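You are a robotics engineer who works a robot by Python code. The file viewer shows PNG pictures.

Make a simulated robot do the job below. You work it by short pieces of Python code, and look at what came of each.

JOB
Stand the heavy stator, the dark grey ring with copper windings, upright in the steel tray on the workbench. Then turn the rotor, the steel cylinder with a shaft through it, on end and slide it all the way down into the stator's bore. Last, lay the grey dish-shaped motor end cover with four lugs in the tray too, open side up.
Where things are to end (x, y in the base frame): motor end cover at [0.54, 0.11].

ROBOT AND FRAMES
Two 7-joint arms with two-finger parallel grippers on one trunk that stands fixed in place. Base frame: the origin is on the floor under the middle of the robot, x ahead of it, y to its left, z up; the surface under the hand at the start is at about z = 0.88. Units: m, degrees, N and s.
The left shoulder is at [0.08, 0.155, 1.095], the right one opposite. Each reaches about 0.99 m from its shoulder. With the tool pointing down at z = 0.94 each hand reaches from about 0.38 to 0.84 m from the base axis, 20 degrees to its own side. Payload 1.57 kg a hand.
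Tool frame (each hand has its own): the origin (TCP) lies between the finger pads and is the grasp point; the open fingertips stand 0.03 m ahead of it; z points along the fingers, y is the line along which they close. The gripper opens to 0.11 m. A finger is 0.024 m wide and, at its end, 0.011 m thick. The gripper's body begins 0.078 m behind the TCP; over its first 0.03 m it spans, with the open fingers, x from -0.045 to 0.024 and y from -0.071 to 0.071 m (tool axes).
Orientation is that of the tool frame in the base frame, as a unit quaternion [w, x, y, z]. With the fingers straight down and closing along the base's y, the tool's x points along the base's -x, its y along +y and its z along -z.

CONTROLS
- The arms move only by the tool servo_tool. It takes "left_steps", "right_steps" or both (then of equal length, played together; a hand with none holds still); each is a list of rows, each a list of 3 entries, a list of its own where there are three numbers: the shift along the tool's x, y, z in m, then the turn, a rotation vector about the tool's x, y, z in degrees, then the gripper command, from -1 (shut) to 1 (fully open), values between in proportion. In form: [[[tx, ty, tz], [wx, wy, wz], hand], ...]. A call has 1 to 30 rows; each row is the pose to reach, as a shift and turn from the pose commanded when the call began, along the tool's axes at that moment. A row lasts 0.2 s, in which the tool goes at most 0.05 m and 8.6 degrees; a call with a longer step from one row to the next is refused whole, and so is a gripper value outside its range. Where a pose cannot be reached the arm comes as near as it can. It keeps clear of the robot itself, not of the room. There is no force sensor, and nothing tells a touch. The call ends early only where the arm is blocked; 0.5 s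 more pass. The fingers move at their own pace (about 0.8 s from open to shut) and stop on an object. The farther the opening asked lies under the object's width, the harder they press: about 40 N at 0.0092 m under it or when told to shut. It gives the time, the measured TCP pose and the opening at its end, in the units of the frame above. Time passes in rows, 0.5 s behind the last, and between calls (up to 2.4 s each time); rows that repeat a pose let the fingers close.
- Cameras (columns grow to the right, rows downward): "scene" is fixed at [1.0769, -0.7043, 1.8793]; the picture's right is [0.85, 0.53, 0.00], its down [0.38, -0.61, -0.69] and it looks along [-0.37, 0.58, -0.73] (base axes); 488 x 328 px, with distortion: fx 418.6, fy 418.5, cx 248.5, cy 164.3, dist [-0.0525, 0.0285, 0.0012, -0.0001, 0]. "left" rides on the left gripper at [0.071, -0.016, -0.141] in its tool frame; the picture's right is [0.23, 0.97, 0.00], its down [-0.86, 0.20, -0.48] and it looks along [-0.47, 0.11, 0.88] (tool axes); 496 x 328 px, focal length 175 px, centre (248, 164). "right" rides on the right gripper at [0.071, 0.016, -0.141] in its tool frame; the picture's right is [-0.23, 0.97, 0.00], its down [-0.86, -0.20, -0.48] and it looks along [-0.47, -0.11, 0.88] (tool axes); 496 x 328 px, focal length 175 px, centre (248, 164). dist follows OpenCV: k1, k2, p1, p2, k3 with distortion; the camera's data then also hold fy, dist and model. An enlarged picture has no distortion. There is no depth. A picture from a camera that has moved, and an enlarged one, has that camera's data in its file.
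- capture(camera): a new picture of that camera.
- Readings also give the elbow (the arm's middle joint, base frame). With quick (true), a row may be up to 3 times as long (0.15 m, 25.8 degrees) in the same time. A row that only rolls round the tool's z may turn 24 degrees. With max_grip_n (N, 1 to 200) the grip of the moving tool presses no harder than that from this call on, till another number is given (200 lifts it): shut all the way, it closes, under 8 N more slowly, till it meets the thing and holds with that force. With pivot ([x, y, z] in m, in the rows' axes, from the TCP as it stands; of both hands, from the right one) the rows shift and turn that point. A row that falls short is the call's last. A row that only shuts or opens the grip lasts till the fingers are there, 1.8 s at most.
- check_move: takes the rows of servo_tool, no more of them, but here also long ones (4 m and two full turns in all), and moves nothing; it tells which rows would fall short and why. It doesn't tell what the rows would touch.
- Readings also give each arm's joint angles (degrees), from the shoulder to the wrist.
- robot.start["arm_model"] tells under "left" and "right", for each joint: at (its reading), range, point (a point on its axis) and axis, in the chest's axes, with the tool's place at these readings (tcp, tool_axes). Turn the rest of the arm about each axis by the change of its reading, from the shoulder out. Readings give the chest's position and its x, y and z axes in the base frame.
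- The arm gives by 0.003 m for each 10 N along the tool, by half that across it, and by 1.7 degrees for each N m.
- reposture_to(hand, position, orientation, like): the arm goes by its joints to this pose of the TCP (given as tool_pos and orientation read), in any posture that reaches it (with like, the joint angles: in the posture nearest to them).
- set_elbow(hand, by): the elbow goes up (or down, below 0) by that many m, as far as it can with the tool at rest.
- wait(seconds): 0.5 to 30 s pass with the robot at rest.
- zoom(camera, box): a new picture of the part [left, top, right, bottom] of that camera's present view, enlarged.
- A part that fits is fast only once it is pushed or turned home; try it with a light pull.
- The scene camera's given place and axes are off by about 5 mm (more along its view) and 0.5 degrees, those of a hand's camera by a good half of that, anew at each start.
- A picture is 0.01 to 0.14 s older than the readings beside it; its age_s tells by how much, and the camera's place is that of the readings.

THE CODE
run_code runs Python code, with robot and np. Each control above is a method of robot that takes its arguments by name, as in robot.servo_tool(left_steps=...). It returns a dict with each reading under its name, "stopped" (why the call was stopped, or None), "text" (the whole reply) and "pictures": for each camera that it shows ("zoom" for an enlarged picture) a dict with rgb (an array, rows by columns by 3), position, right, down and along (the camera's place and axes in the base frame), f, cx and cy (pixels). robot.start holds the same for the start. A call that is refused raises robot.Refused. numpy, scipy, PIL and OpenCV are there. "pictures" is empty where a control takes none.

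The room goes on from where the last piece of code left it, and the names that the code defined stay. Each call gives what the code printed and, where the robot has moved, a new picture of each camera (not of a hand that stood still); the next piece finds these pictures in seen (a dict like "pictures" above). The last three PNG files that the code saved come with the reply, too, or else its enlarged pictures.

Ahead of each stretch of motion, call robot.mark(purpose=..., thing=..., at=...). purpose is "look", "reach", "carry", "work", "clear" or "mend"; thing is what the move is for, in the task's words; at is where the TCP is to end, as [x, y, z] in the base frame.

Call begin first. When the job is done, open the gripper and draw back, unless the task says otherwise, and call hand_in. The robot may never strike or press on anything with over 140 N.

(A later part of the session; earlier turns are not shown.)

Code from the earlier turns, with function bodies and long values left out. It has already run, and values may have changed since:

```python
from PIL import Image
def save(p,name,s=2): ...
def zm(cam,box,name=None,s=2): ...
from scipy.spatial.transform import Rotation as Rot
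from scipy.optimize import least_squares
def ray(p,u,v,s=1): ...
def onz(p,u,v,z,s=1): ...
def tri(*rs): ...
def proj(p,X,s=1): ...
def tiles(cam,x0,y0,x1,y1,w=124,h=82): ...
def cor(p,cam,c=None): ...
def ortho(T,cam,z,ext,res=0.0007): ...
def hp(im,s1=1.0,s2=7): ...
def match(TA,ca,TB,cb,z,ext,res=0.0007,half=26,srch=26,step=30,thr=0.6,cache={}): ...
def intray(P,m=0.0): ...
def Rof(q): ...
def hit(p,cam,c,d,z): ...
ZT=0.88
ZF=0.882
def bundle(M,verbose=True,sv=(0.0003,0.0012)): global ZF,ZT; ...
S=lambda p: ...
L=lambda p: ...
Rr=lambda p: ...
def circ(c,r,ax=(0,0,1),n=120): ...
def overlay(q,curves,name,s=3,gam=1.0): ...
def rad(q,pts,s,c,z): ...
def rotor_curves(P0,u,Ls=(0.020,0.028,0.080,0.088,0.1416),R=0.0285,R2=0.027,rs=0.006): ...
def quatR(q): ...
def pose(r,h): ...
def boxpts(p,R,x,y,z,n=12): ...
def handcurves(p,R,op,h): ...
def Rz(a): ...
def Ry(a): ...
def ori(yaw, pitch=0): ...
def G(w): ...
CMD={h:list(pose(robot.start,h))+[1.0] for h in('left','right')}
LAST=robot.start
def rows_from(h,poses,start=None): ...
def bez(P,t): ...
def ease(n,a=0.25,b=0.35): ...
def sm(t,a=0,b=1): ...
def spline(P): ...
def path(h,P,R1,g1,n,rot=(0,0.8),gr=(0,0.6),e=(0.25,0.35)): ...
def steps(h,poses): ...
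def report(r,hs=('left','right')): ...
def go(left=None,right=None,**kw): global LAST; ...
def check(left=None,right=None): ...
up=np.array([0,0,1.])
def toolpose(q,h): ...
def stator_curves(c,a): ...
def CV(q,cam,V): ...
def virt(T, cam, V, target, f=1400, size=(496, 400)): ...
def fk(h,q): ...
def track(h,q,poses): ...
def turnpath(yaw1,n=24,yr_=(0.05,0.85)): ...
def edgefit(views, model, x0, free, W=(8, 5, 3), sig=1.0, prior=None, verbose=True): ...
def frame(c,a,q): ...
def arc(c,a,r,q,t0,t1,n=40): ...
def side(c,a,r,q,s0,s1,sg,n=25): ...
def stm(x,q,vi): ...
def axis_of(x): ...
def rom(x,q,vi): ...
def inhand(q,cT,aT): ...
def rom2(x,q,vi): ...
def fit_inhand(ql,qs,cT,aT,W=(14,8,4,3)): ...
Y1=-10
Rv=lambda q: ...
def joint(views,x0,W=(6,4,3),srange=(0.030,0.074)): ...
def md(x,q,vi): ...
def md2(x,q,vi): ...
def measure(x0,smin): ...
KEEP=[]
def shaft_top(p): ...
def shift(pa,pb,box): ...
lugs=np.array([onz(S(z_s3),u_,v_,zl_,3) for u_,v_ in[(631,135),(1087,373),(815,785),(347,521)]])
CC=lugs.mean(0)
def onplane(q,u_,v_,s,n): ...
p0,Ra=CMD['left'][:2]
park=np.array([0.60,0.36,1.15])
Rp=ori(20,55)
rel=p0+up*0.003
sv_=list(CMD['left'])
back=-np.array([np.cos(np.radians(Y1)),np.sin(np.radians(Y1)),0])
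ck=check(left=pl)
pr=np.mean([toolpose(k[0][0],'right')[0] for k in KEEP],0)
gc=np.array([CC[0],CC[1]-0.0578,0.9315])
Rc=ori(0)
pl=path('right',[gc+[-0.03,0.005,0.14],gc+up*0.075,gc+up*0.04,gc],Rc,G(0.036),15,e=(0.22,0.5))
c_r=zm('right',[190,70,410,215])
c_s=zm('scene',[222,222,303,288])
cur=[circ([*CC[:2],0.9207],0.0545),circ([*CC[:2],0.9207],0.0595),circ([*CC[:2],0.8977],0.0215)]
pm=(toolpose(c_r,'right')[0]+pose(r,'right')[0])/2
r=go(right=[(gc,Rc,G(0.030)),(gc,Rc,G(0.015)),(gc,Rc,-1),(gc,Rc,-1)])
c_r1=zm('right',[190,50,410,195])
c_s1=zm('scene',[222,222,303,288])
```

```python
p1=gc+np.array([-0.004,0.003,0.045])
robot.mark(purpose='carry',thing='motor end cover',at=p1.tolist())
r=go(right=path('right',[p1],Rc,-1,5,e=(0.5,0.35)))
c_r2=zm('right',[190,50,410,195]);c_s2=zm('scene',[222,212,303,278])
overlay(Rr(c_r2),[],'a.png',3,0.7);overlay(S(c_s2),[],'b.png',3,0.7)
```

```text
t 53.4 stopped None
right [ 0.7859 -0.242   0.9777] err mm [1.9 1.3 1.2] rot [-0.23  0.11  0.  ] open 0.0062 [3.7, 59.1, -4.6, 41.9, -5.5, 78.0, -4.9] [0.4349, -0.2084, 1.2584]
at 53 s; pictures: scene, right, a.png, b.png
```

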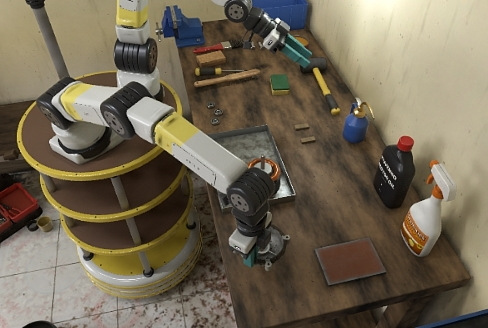

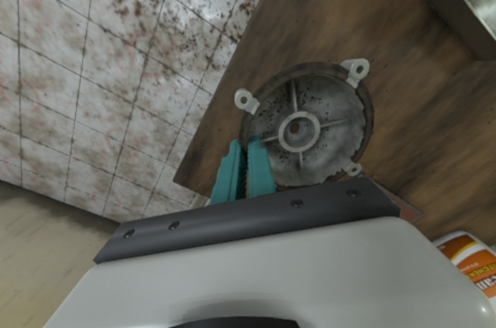

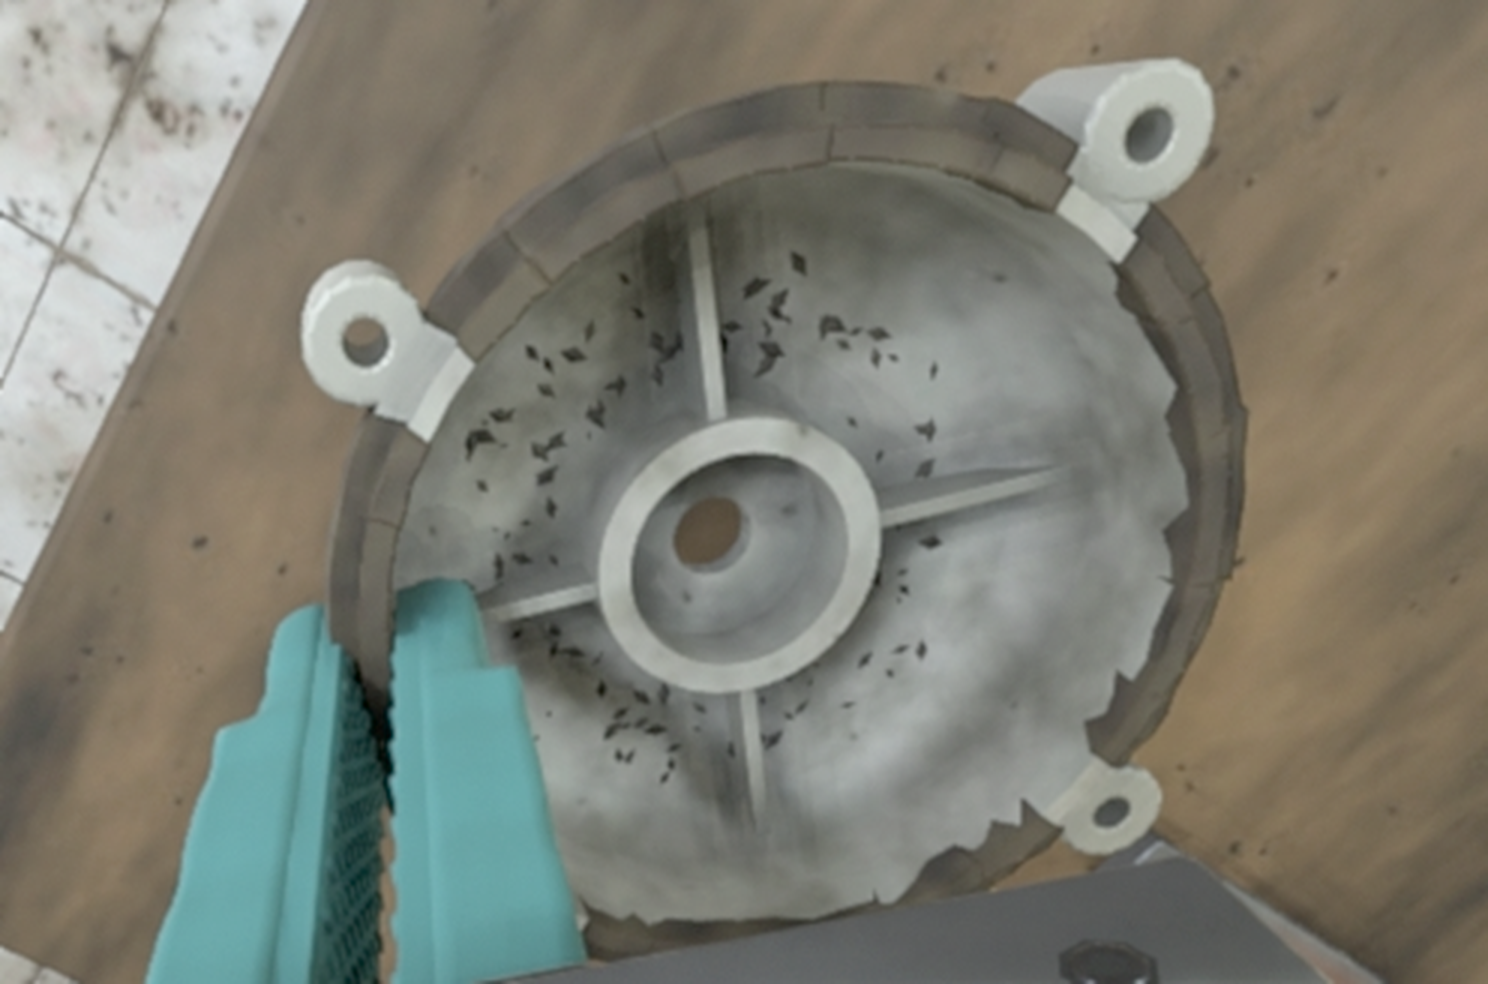

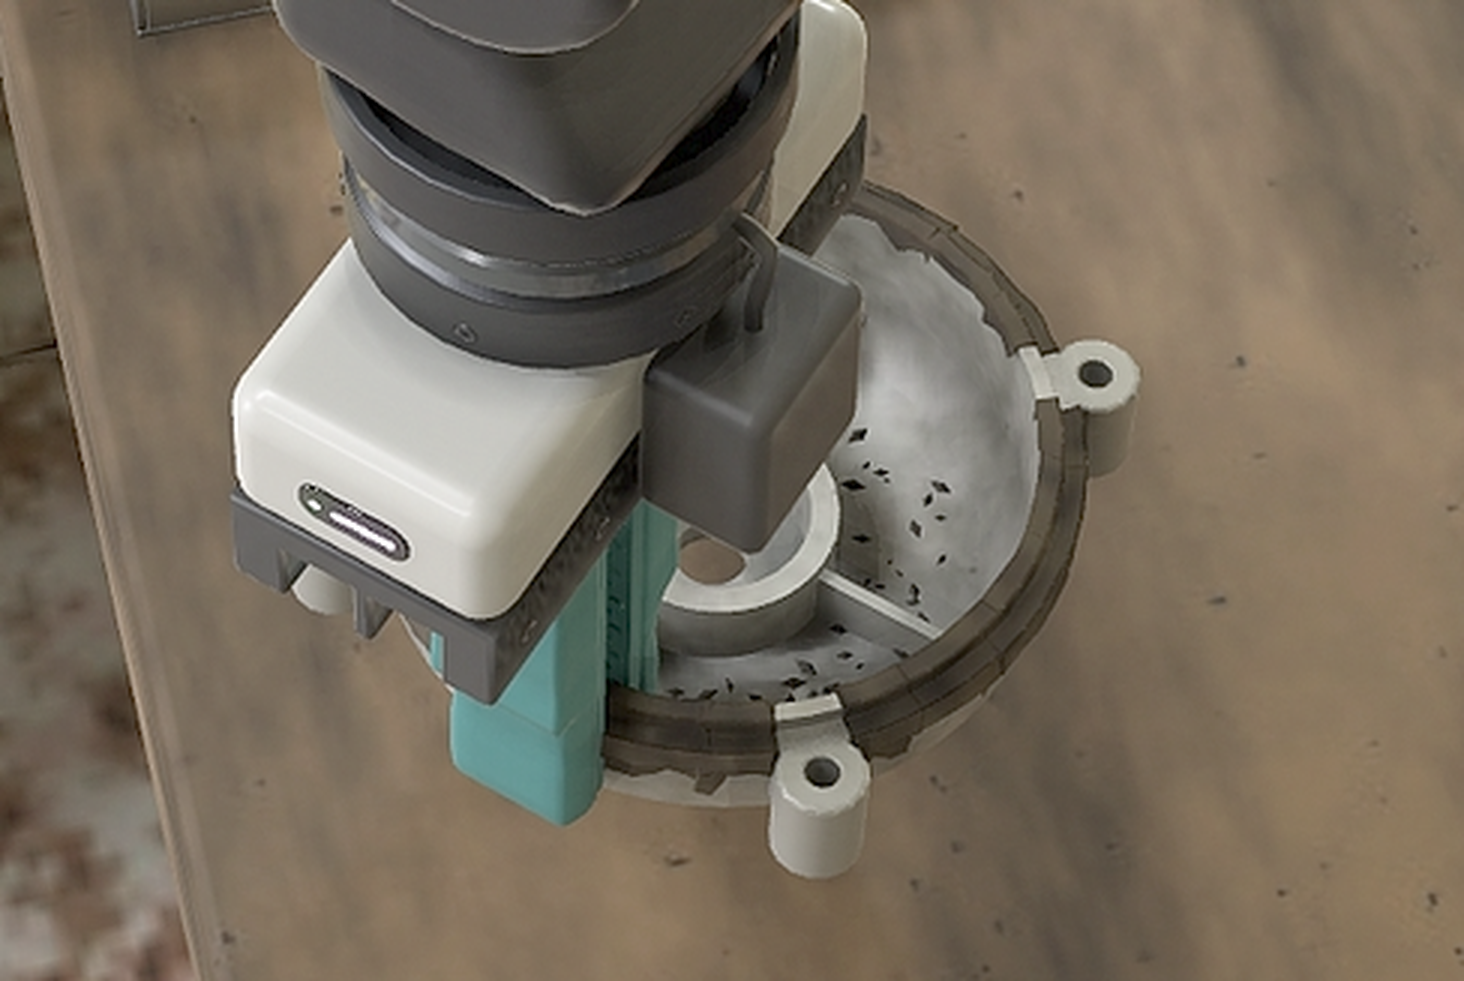

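```python
Lm=lugs-np.r_[CC[:2],ZT]; hubm=np.array([0,0,0.8977-ZT])
obs=[(Rr(c_r2),Lm[0],(1149,133)),(Rr(c_r2),Lm[1],(1111,812)),(Rr(c_r2),Lm[3],(366,341)),(Rr(c_r2),hubm,(739,556)),(S(c_s2),Lm[1],(1094,373)),(S(c_s2),Lm[2],(822,772))]
def f(x):
    R=Rot.from_rotvec(x[3:]).as_matrix();return np.concatenate([(proj(q,x[:3]+R@m,3)[0]-uv)/3/q['f']*np.linalg.norm(x[:3]-q['position'])*1000 for q,m,uv in obs])
s=least_squares(f,np.r_[CC[:2],ZT+0.045,0,0,0]);print(s.x[:3],np.degrees(s.x[3:]),s.fun.round(2))
pT,RT=toolpose(c_r2,'right');pT=(pT+pose(r,'right')[0])/2;print(pT-CMD['right'][0])
Rcov=Rot.from_rotvec(s.x[3:]).as_matrix()
covT=RT.T@(s.x[:3]-pT);RcT=RT.T@Rcov
Rend=RcT.T.copy()   # tool orientation with the cover level and unturned
pend=np.array([0.54,0.11,ZF])-Rend@covT;print(covT,pend,Rot.from_matrix(Rend@Rc.T).as_rotvec(degrees=True))
CMD['right'][0]=0.5*(CMD['right'][0]+pT)
p0=CMD['right'][0].copy()
pl=path('right',[p0+[-0.03,0.01,0.125],np.array([0.63,-0.10,1.125]),np.r_[pend[:2]+[-0.006,0.004],1.115],np.r_[pend[:2]+[-0.004,0.003],1.03],pend+up*0.04,pend-up*0.001],Rend,-1,28,rot=(0.1,0.7),e=(0.18,0.42))
print(steps('right',pl))
for p,R,g in pl:
    c=p+R@covT;print(c.round(3),'to shaft',round(np.linalg.norm(c[:2]-[0.6604,0.0281]),3))
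check(right=pl)
```

```text
[ 0.7846 -0.1871  0.9231] [-2.6797  0.3128  0.3909] [ 0.05  0.23 -0.25 -0.35  0.13  0.02 -0.33  0.12  0.28 -0.68 -0.22  0.08]
[0.0026 0.0011 0.0019]
[0.002  0.0553 0.0551] [0.5412 0.0524 0.9342] [ 2.446  -0.4518 -0.3767]
(np.float64(0.0321), np.float64(0.32))
[ 0.782 -0.187  0.925] to shaft 0.248
[ 0.78  -0.186  0.935] to shaft 0.246
[ 0.776 -0.184  0.95 ] to shaft 0.242
[ 0.769 -0.181  0.971] to shaft 0.235
[ 0.758 -0.173  0.996] to shaft 0.224
[ 0.743 -0.162  1.022] to shaft 0.207
[ 0.725 -0.145  1.043] to shaft 0.185
[ 0.704 -0.124  1.055] to shaft 0.158
[ 0.682 -0.101  1.061] to shaft 0.131
[ 0.661 -0.077  1.064] to shaft 0.105
[ 0.641 -0.051  1.067] to shaft 0.082
[ 0.622 -0.026  1.068] to shaft 0.066
[0.603 0.001 1.068] to shaft 0.063
[0.586 0.028 1.068] to shaft 0.075
[0.569 0.056 1.065] to shaft 0.095
[0.553 0.083 1.059] to shaft 0.12
[0.539 0.106 1.043] to shaft 0.144
[0.535 0.113 1.017] to shaft 0.152
[0.536 0.113 0.991] to shaft 0.151
[0.537 0.112 0.968] to shaft 0.15
[0.538 0.111 0.947] to shaft 0.148
[0.539 0.111 0.93 ] to shaft 0.147
[0.54  0.11  0.915] to shaft 0.146
[0.54  0.11  0.902] to shaft 0.146
[0.54  0.11  0.893] to shaft 0.146
[0.54  0.11  0.886] to shaft 0.146
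[0.54  0.11  0.882] to shaft 0.146
[0.54  0.11  0.881] to shaft 0.146
every row is in reach
at 53 s; pictures: scene
```

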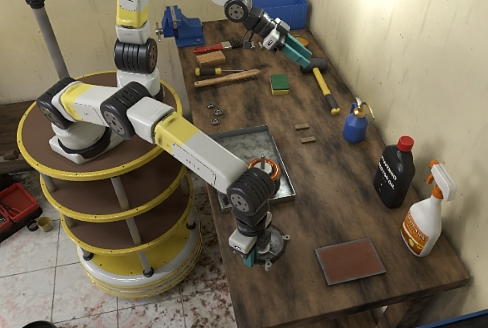

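```python
robot.mark(purpose='carry',thing='motor end cover',at=pend.tolist())
r=go(right=pl)
c_r3=zm('right',[190,50,410,195]);c_s3=zm('scene',[195,115,315,220])
cur=[circ([0.54,0.11,ZF+0.0412],0.0545),circ([0.54,0.11,ZF+0.0182],0.0215)]
overlay(Rr(c_r3),cur,'a.png',3,0.7);overlay(S(c_s3),cur,'b.png',3,0.7)
```

```text
t 59.2 stopped None
right [0.5427 0.0529 0.9346] err mm [1.5 0.5 1.4] rot [ 0.3   0.22 -0.08] open 0.0062 [-25.0, 34.8, -0.9, 106.7, -8.6, 41.1, 31.3] [0.3118, -0.0971, 1.4072]
at 59 s; pictures: scene, right, a.png, b.png
```

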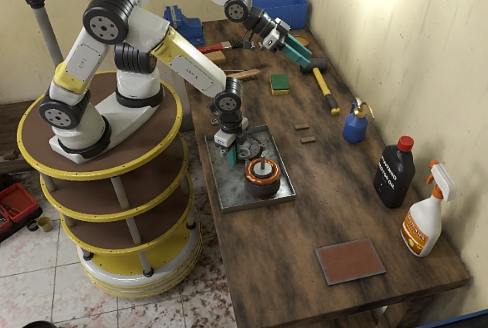

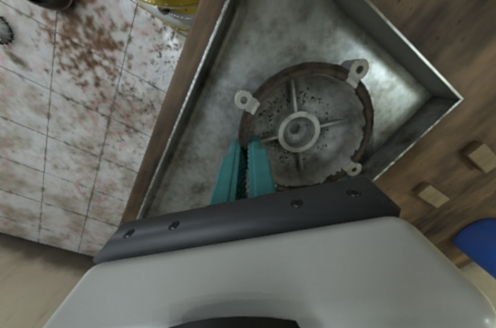

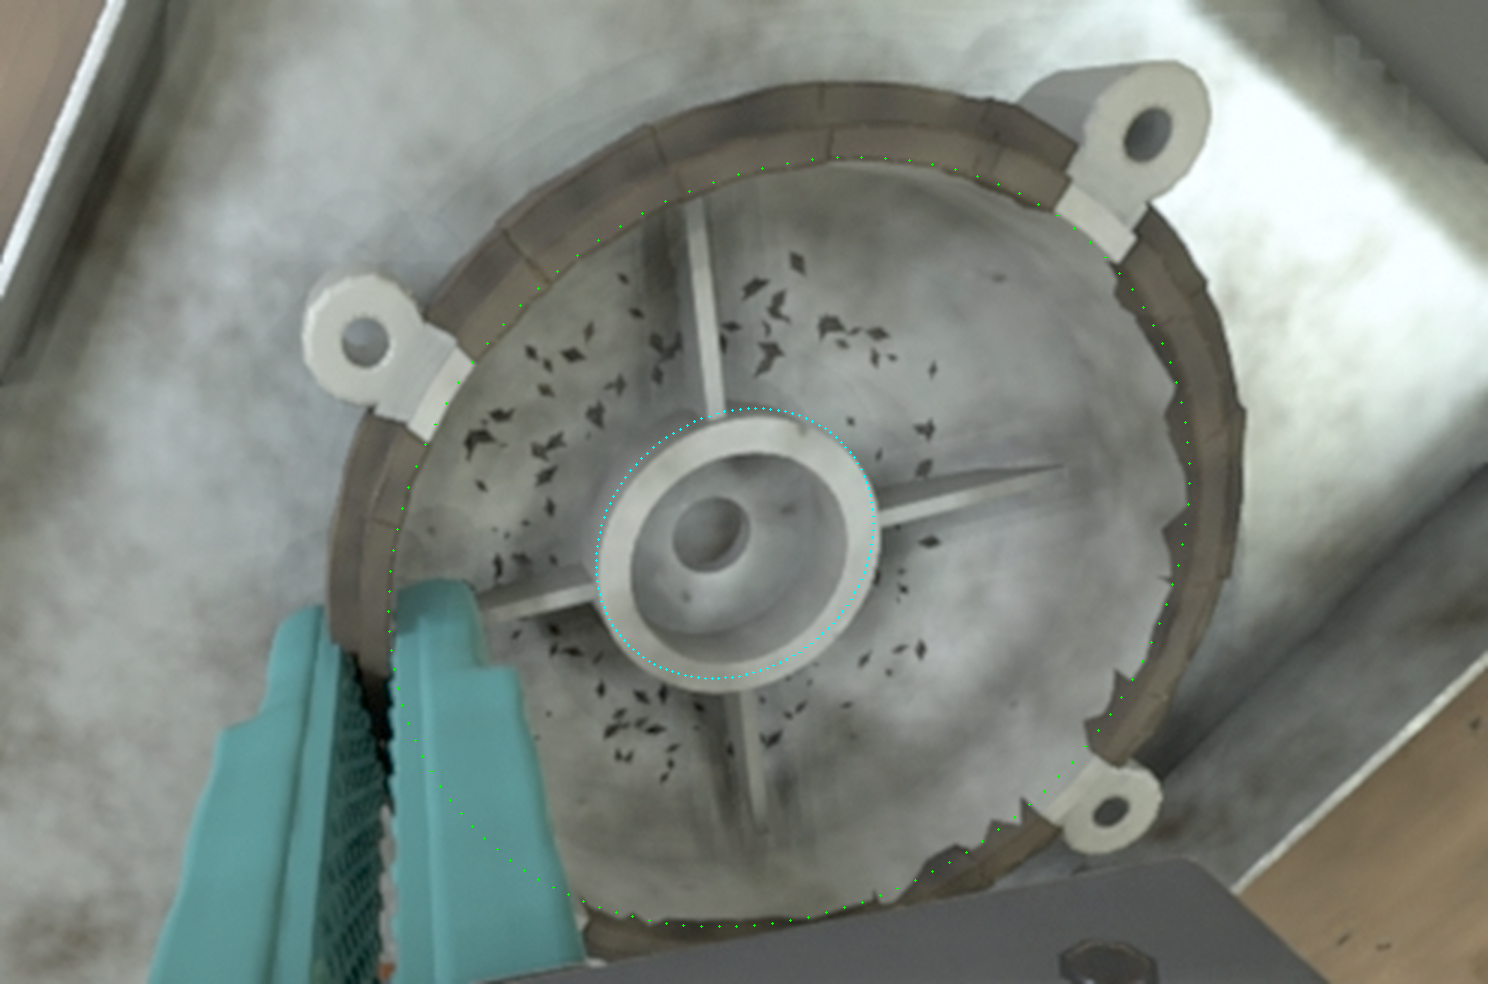

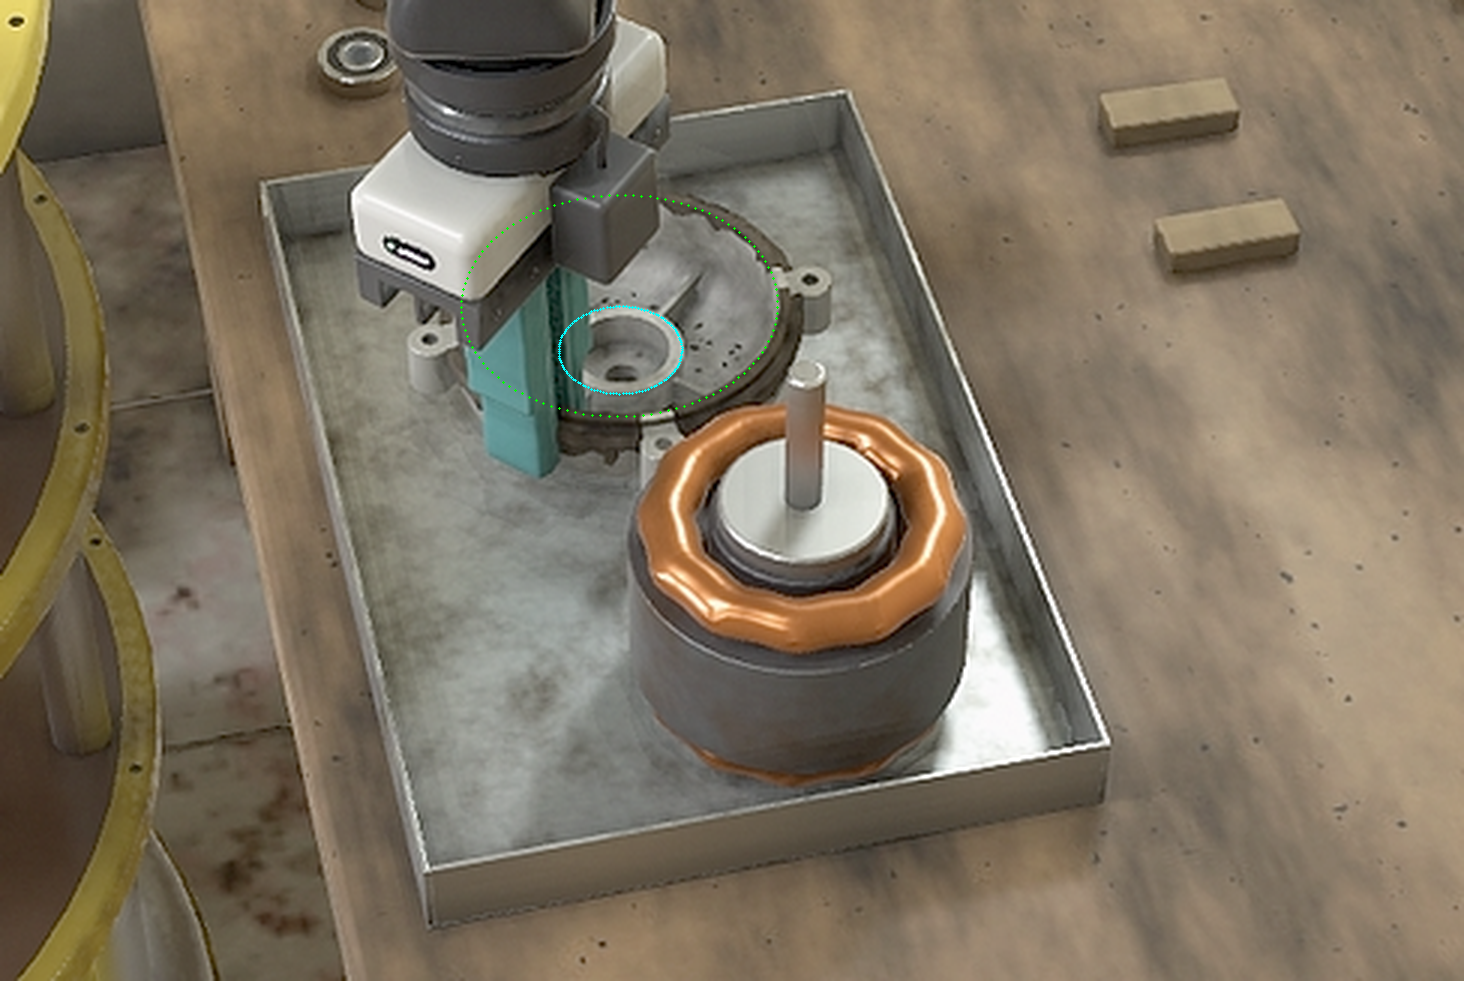

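```python
p0,Ra=CMD['right'][:2];rel=p0+up*0.001;parkR=np.array([0.52,-0.10,1.15])
robot.mark(purpose='clear',thing='motor end cover',at=parkR.tolist())
r=go(right=[(p0,Ra,G(0.034))])
assert r['right_opening']>0.03
pl=path('right',[rel+up*0.05,rel+up*0.15,parkR],ori(0),1.0,13,rot=(0.3,1),gr=(0.35,1.0),e=(0.3,0.35));print(steps('right',pl))
r=go(right=pl)
f_s=zm('scene',[195,115,315,220]);f_r=zm('right',[265,0,465,150])
cur=[circ([0.54,0.11,ZF+0.0412],0.0545),circ([0.54,0.11,ZF+0.0182],0.0215),circ([0.6604,0.0281,ZF+0.1415],0.006,n=24)]
overlay(S(f_s),cur,'a.png',3,0.7);overlay(Rr(f_r),cur,'b.png',3,0.7)
A=robot.start['pictures']['scene']['rgb'];B=robot.capture(camera='scene')['pictures']['scene']['rgb']
Image.fromarray(np.concatenate([A,B],0)).resize((976,1312),Image.LANCZOS).save('c.png')
```

```text
t 60.0 stopped None
right [0.5422 0.0529 0.9334] err mm [1.  0.5 0.2] rot [ 0.3   0.22 -0.08] open 0.0342 [-25.1, 35.0, -0.9, 106.7, -8.5, 41.1, 31.4] [0.3118, -0.0971, 1.4072]
(np.float64(0.0342), np.float64(0.61))
t 62.9 stopped None
right [ 0.5218 -0.0993  1.1499] err mm [ 1.8  0.7 -0.1] rot [ 0.34 -0.   -0.  ] open 0.1084 [-16.3, 10.7, -3.9, 100.6, -8.3, 70.7, 15.4] [0.187, -0.1883, 1.4744]
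at 63 s; pictures: scene, right, a.png, b.png, c.png
```

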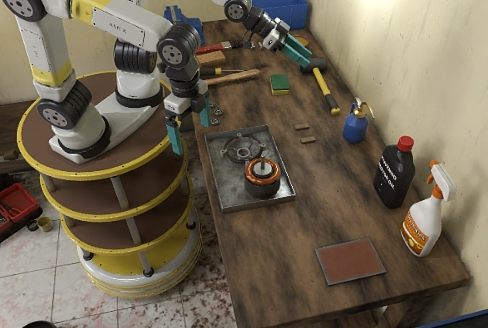

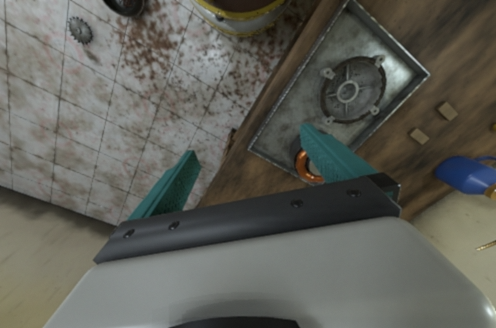

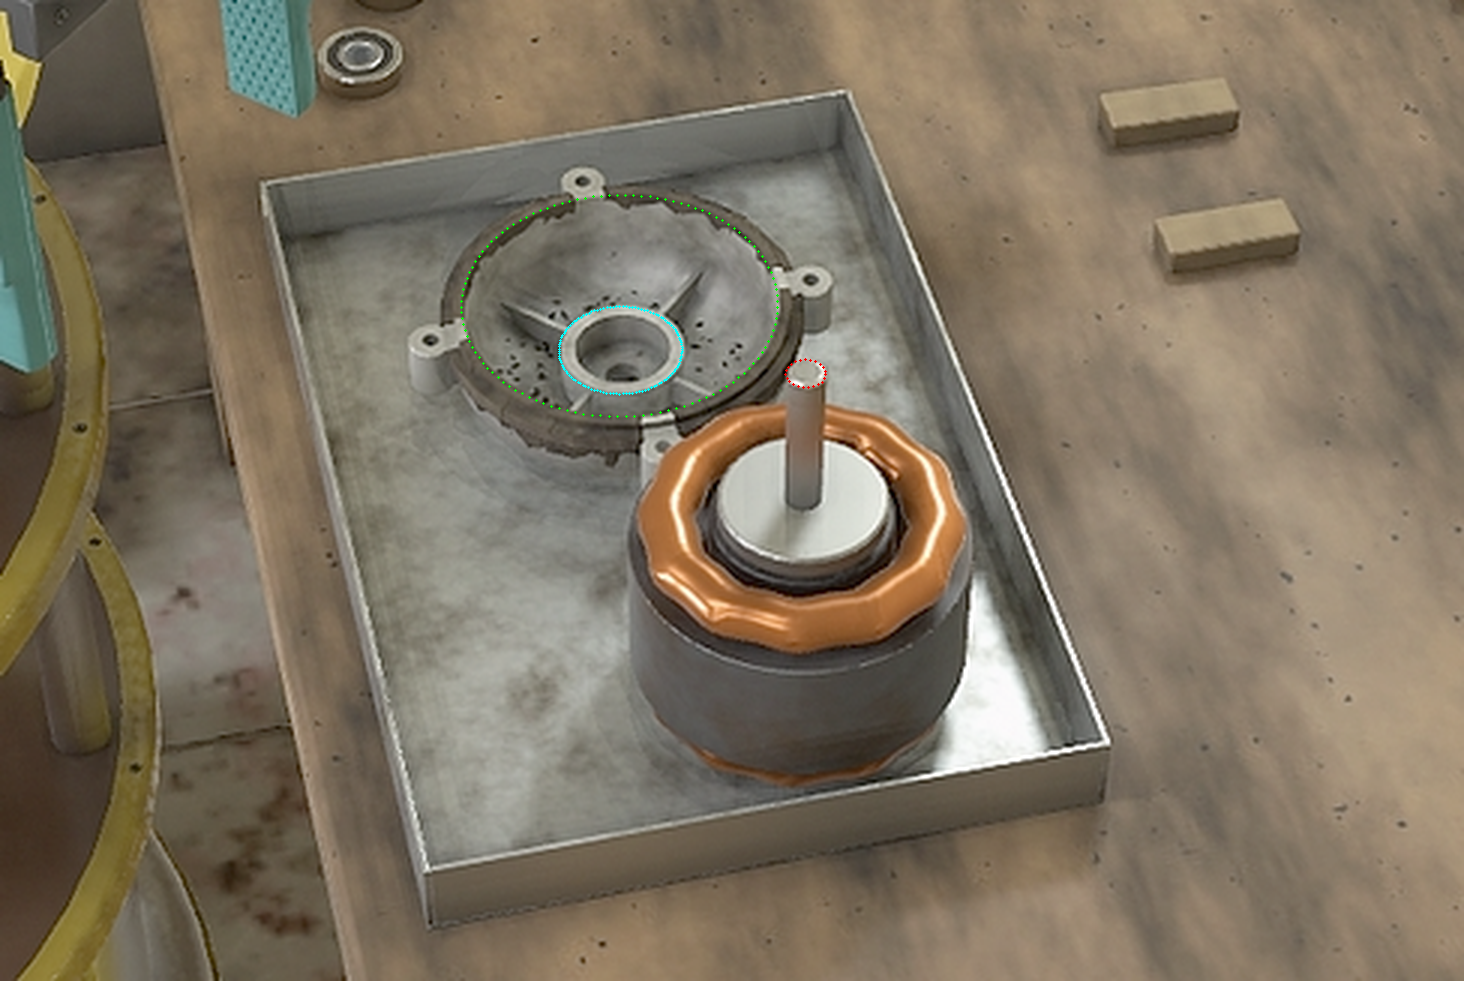

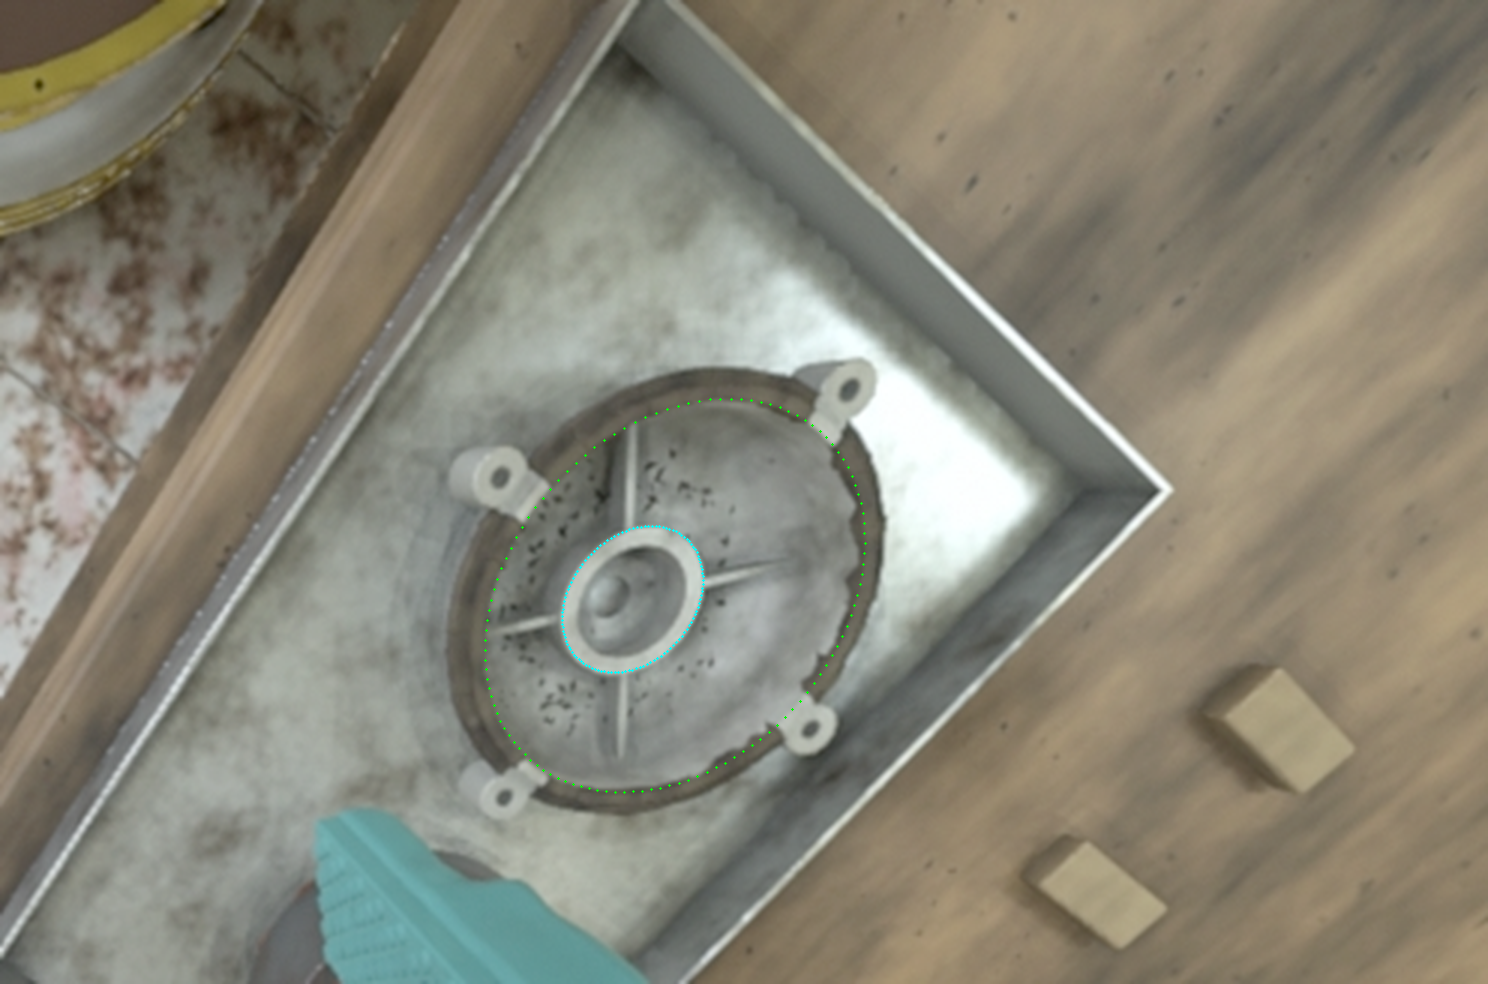

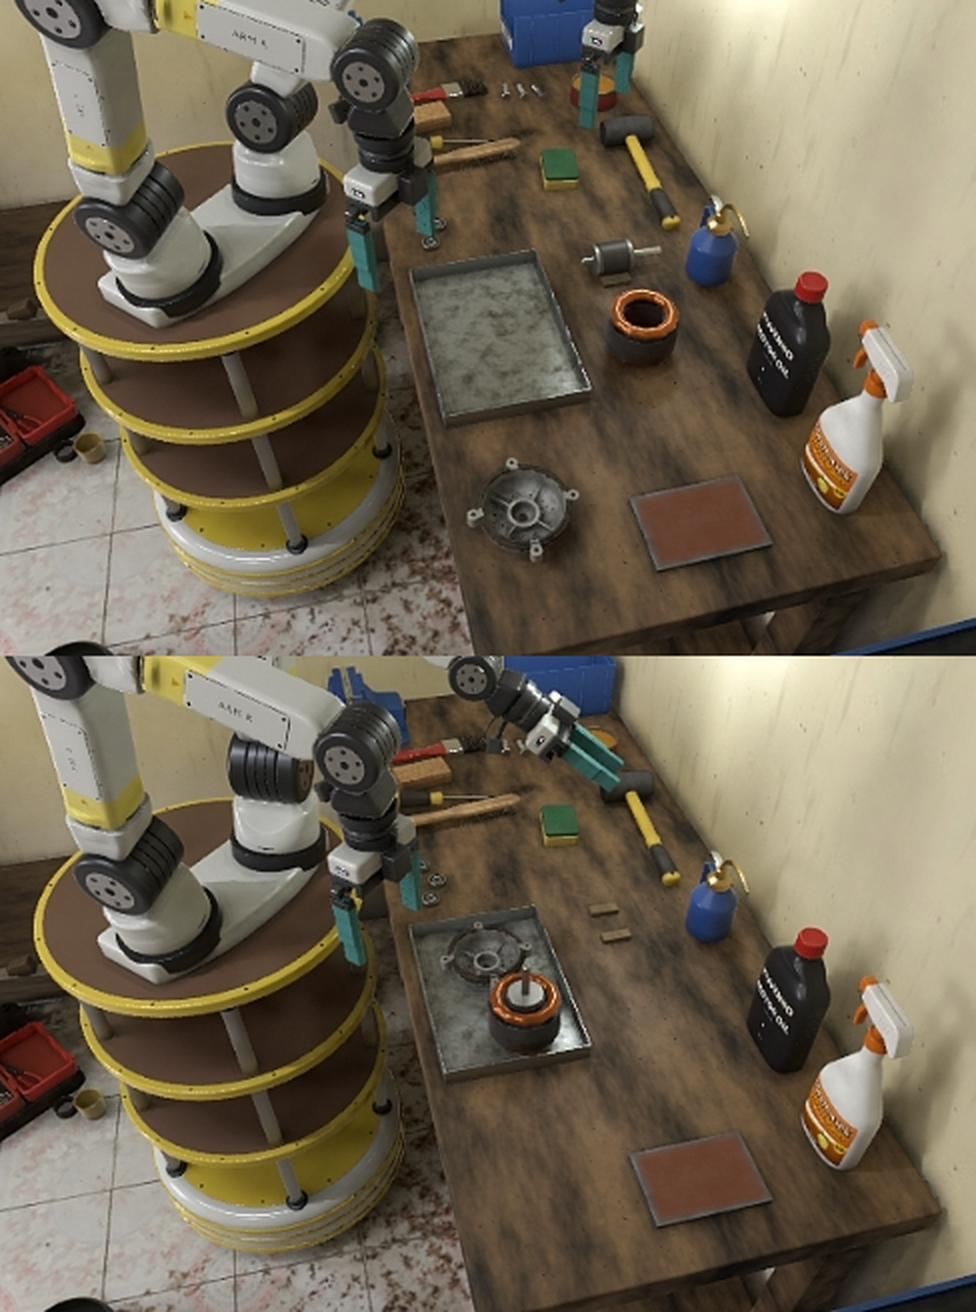

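Request:
hand_in()

```text
Handed in.
```

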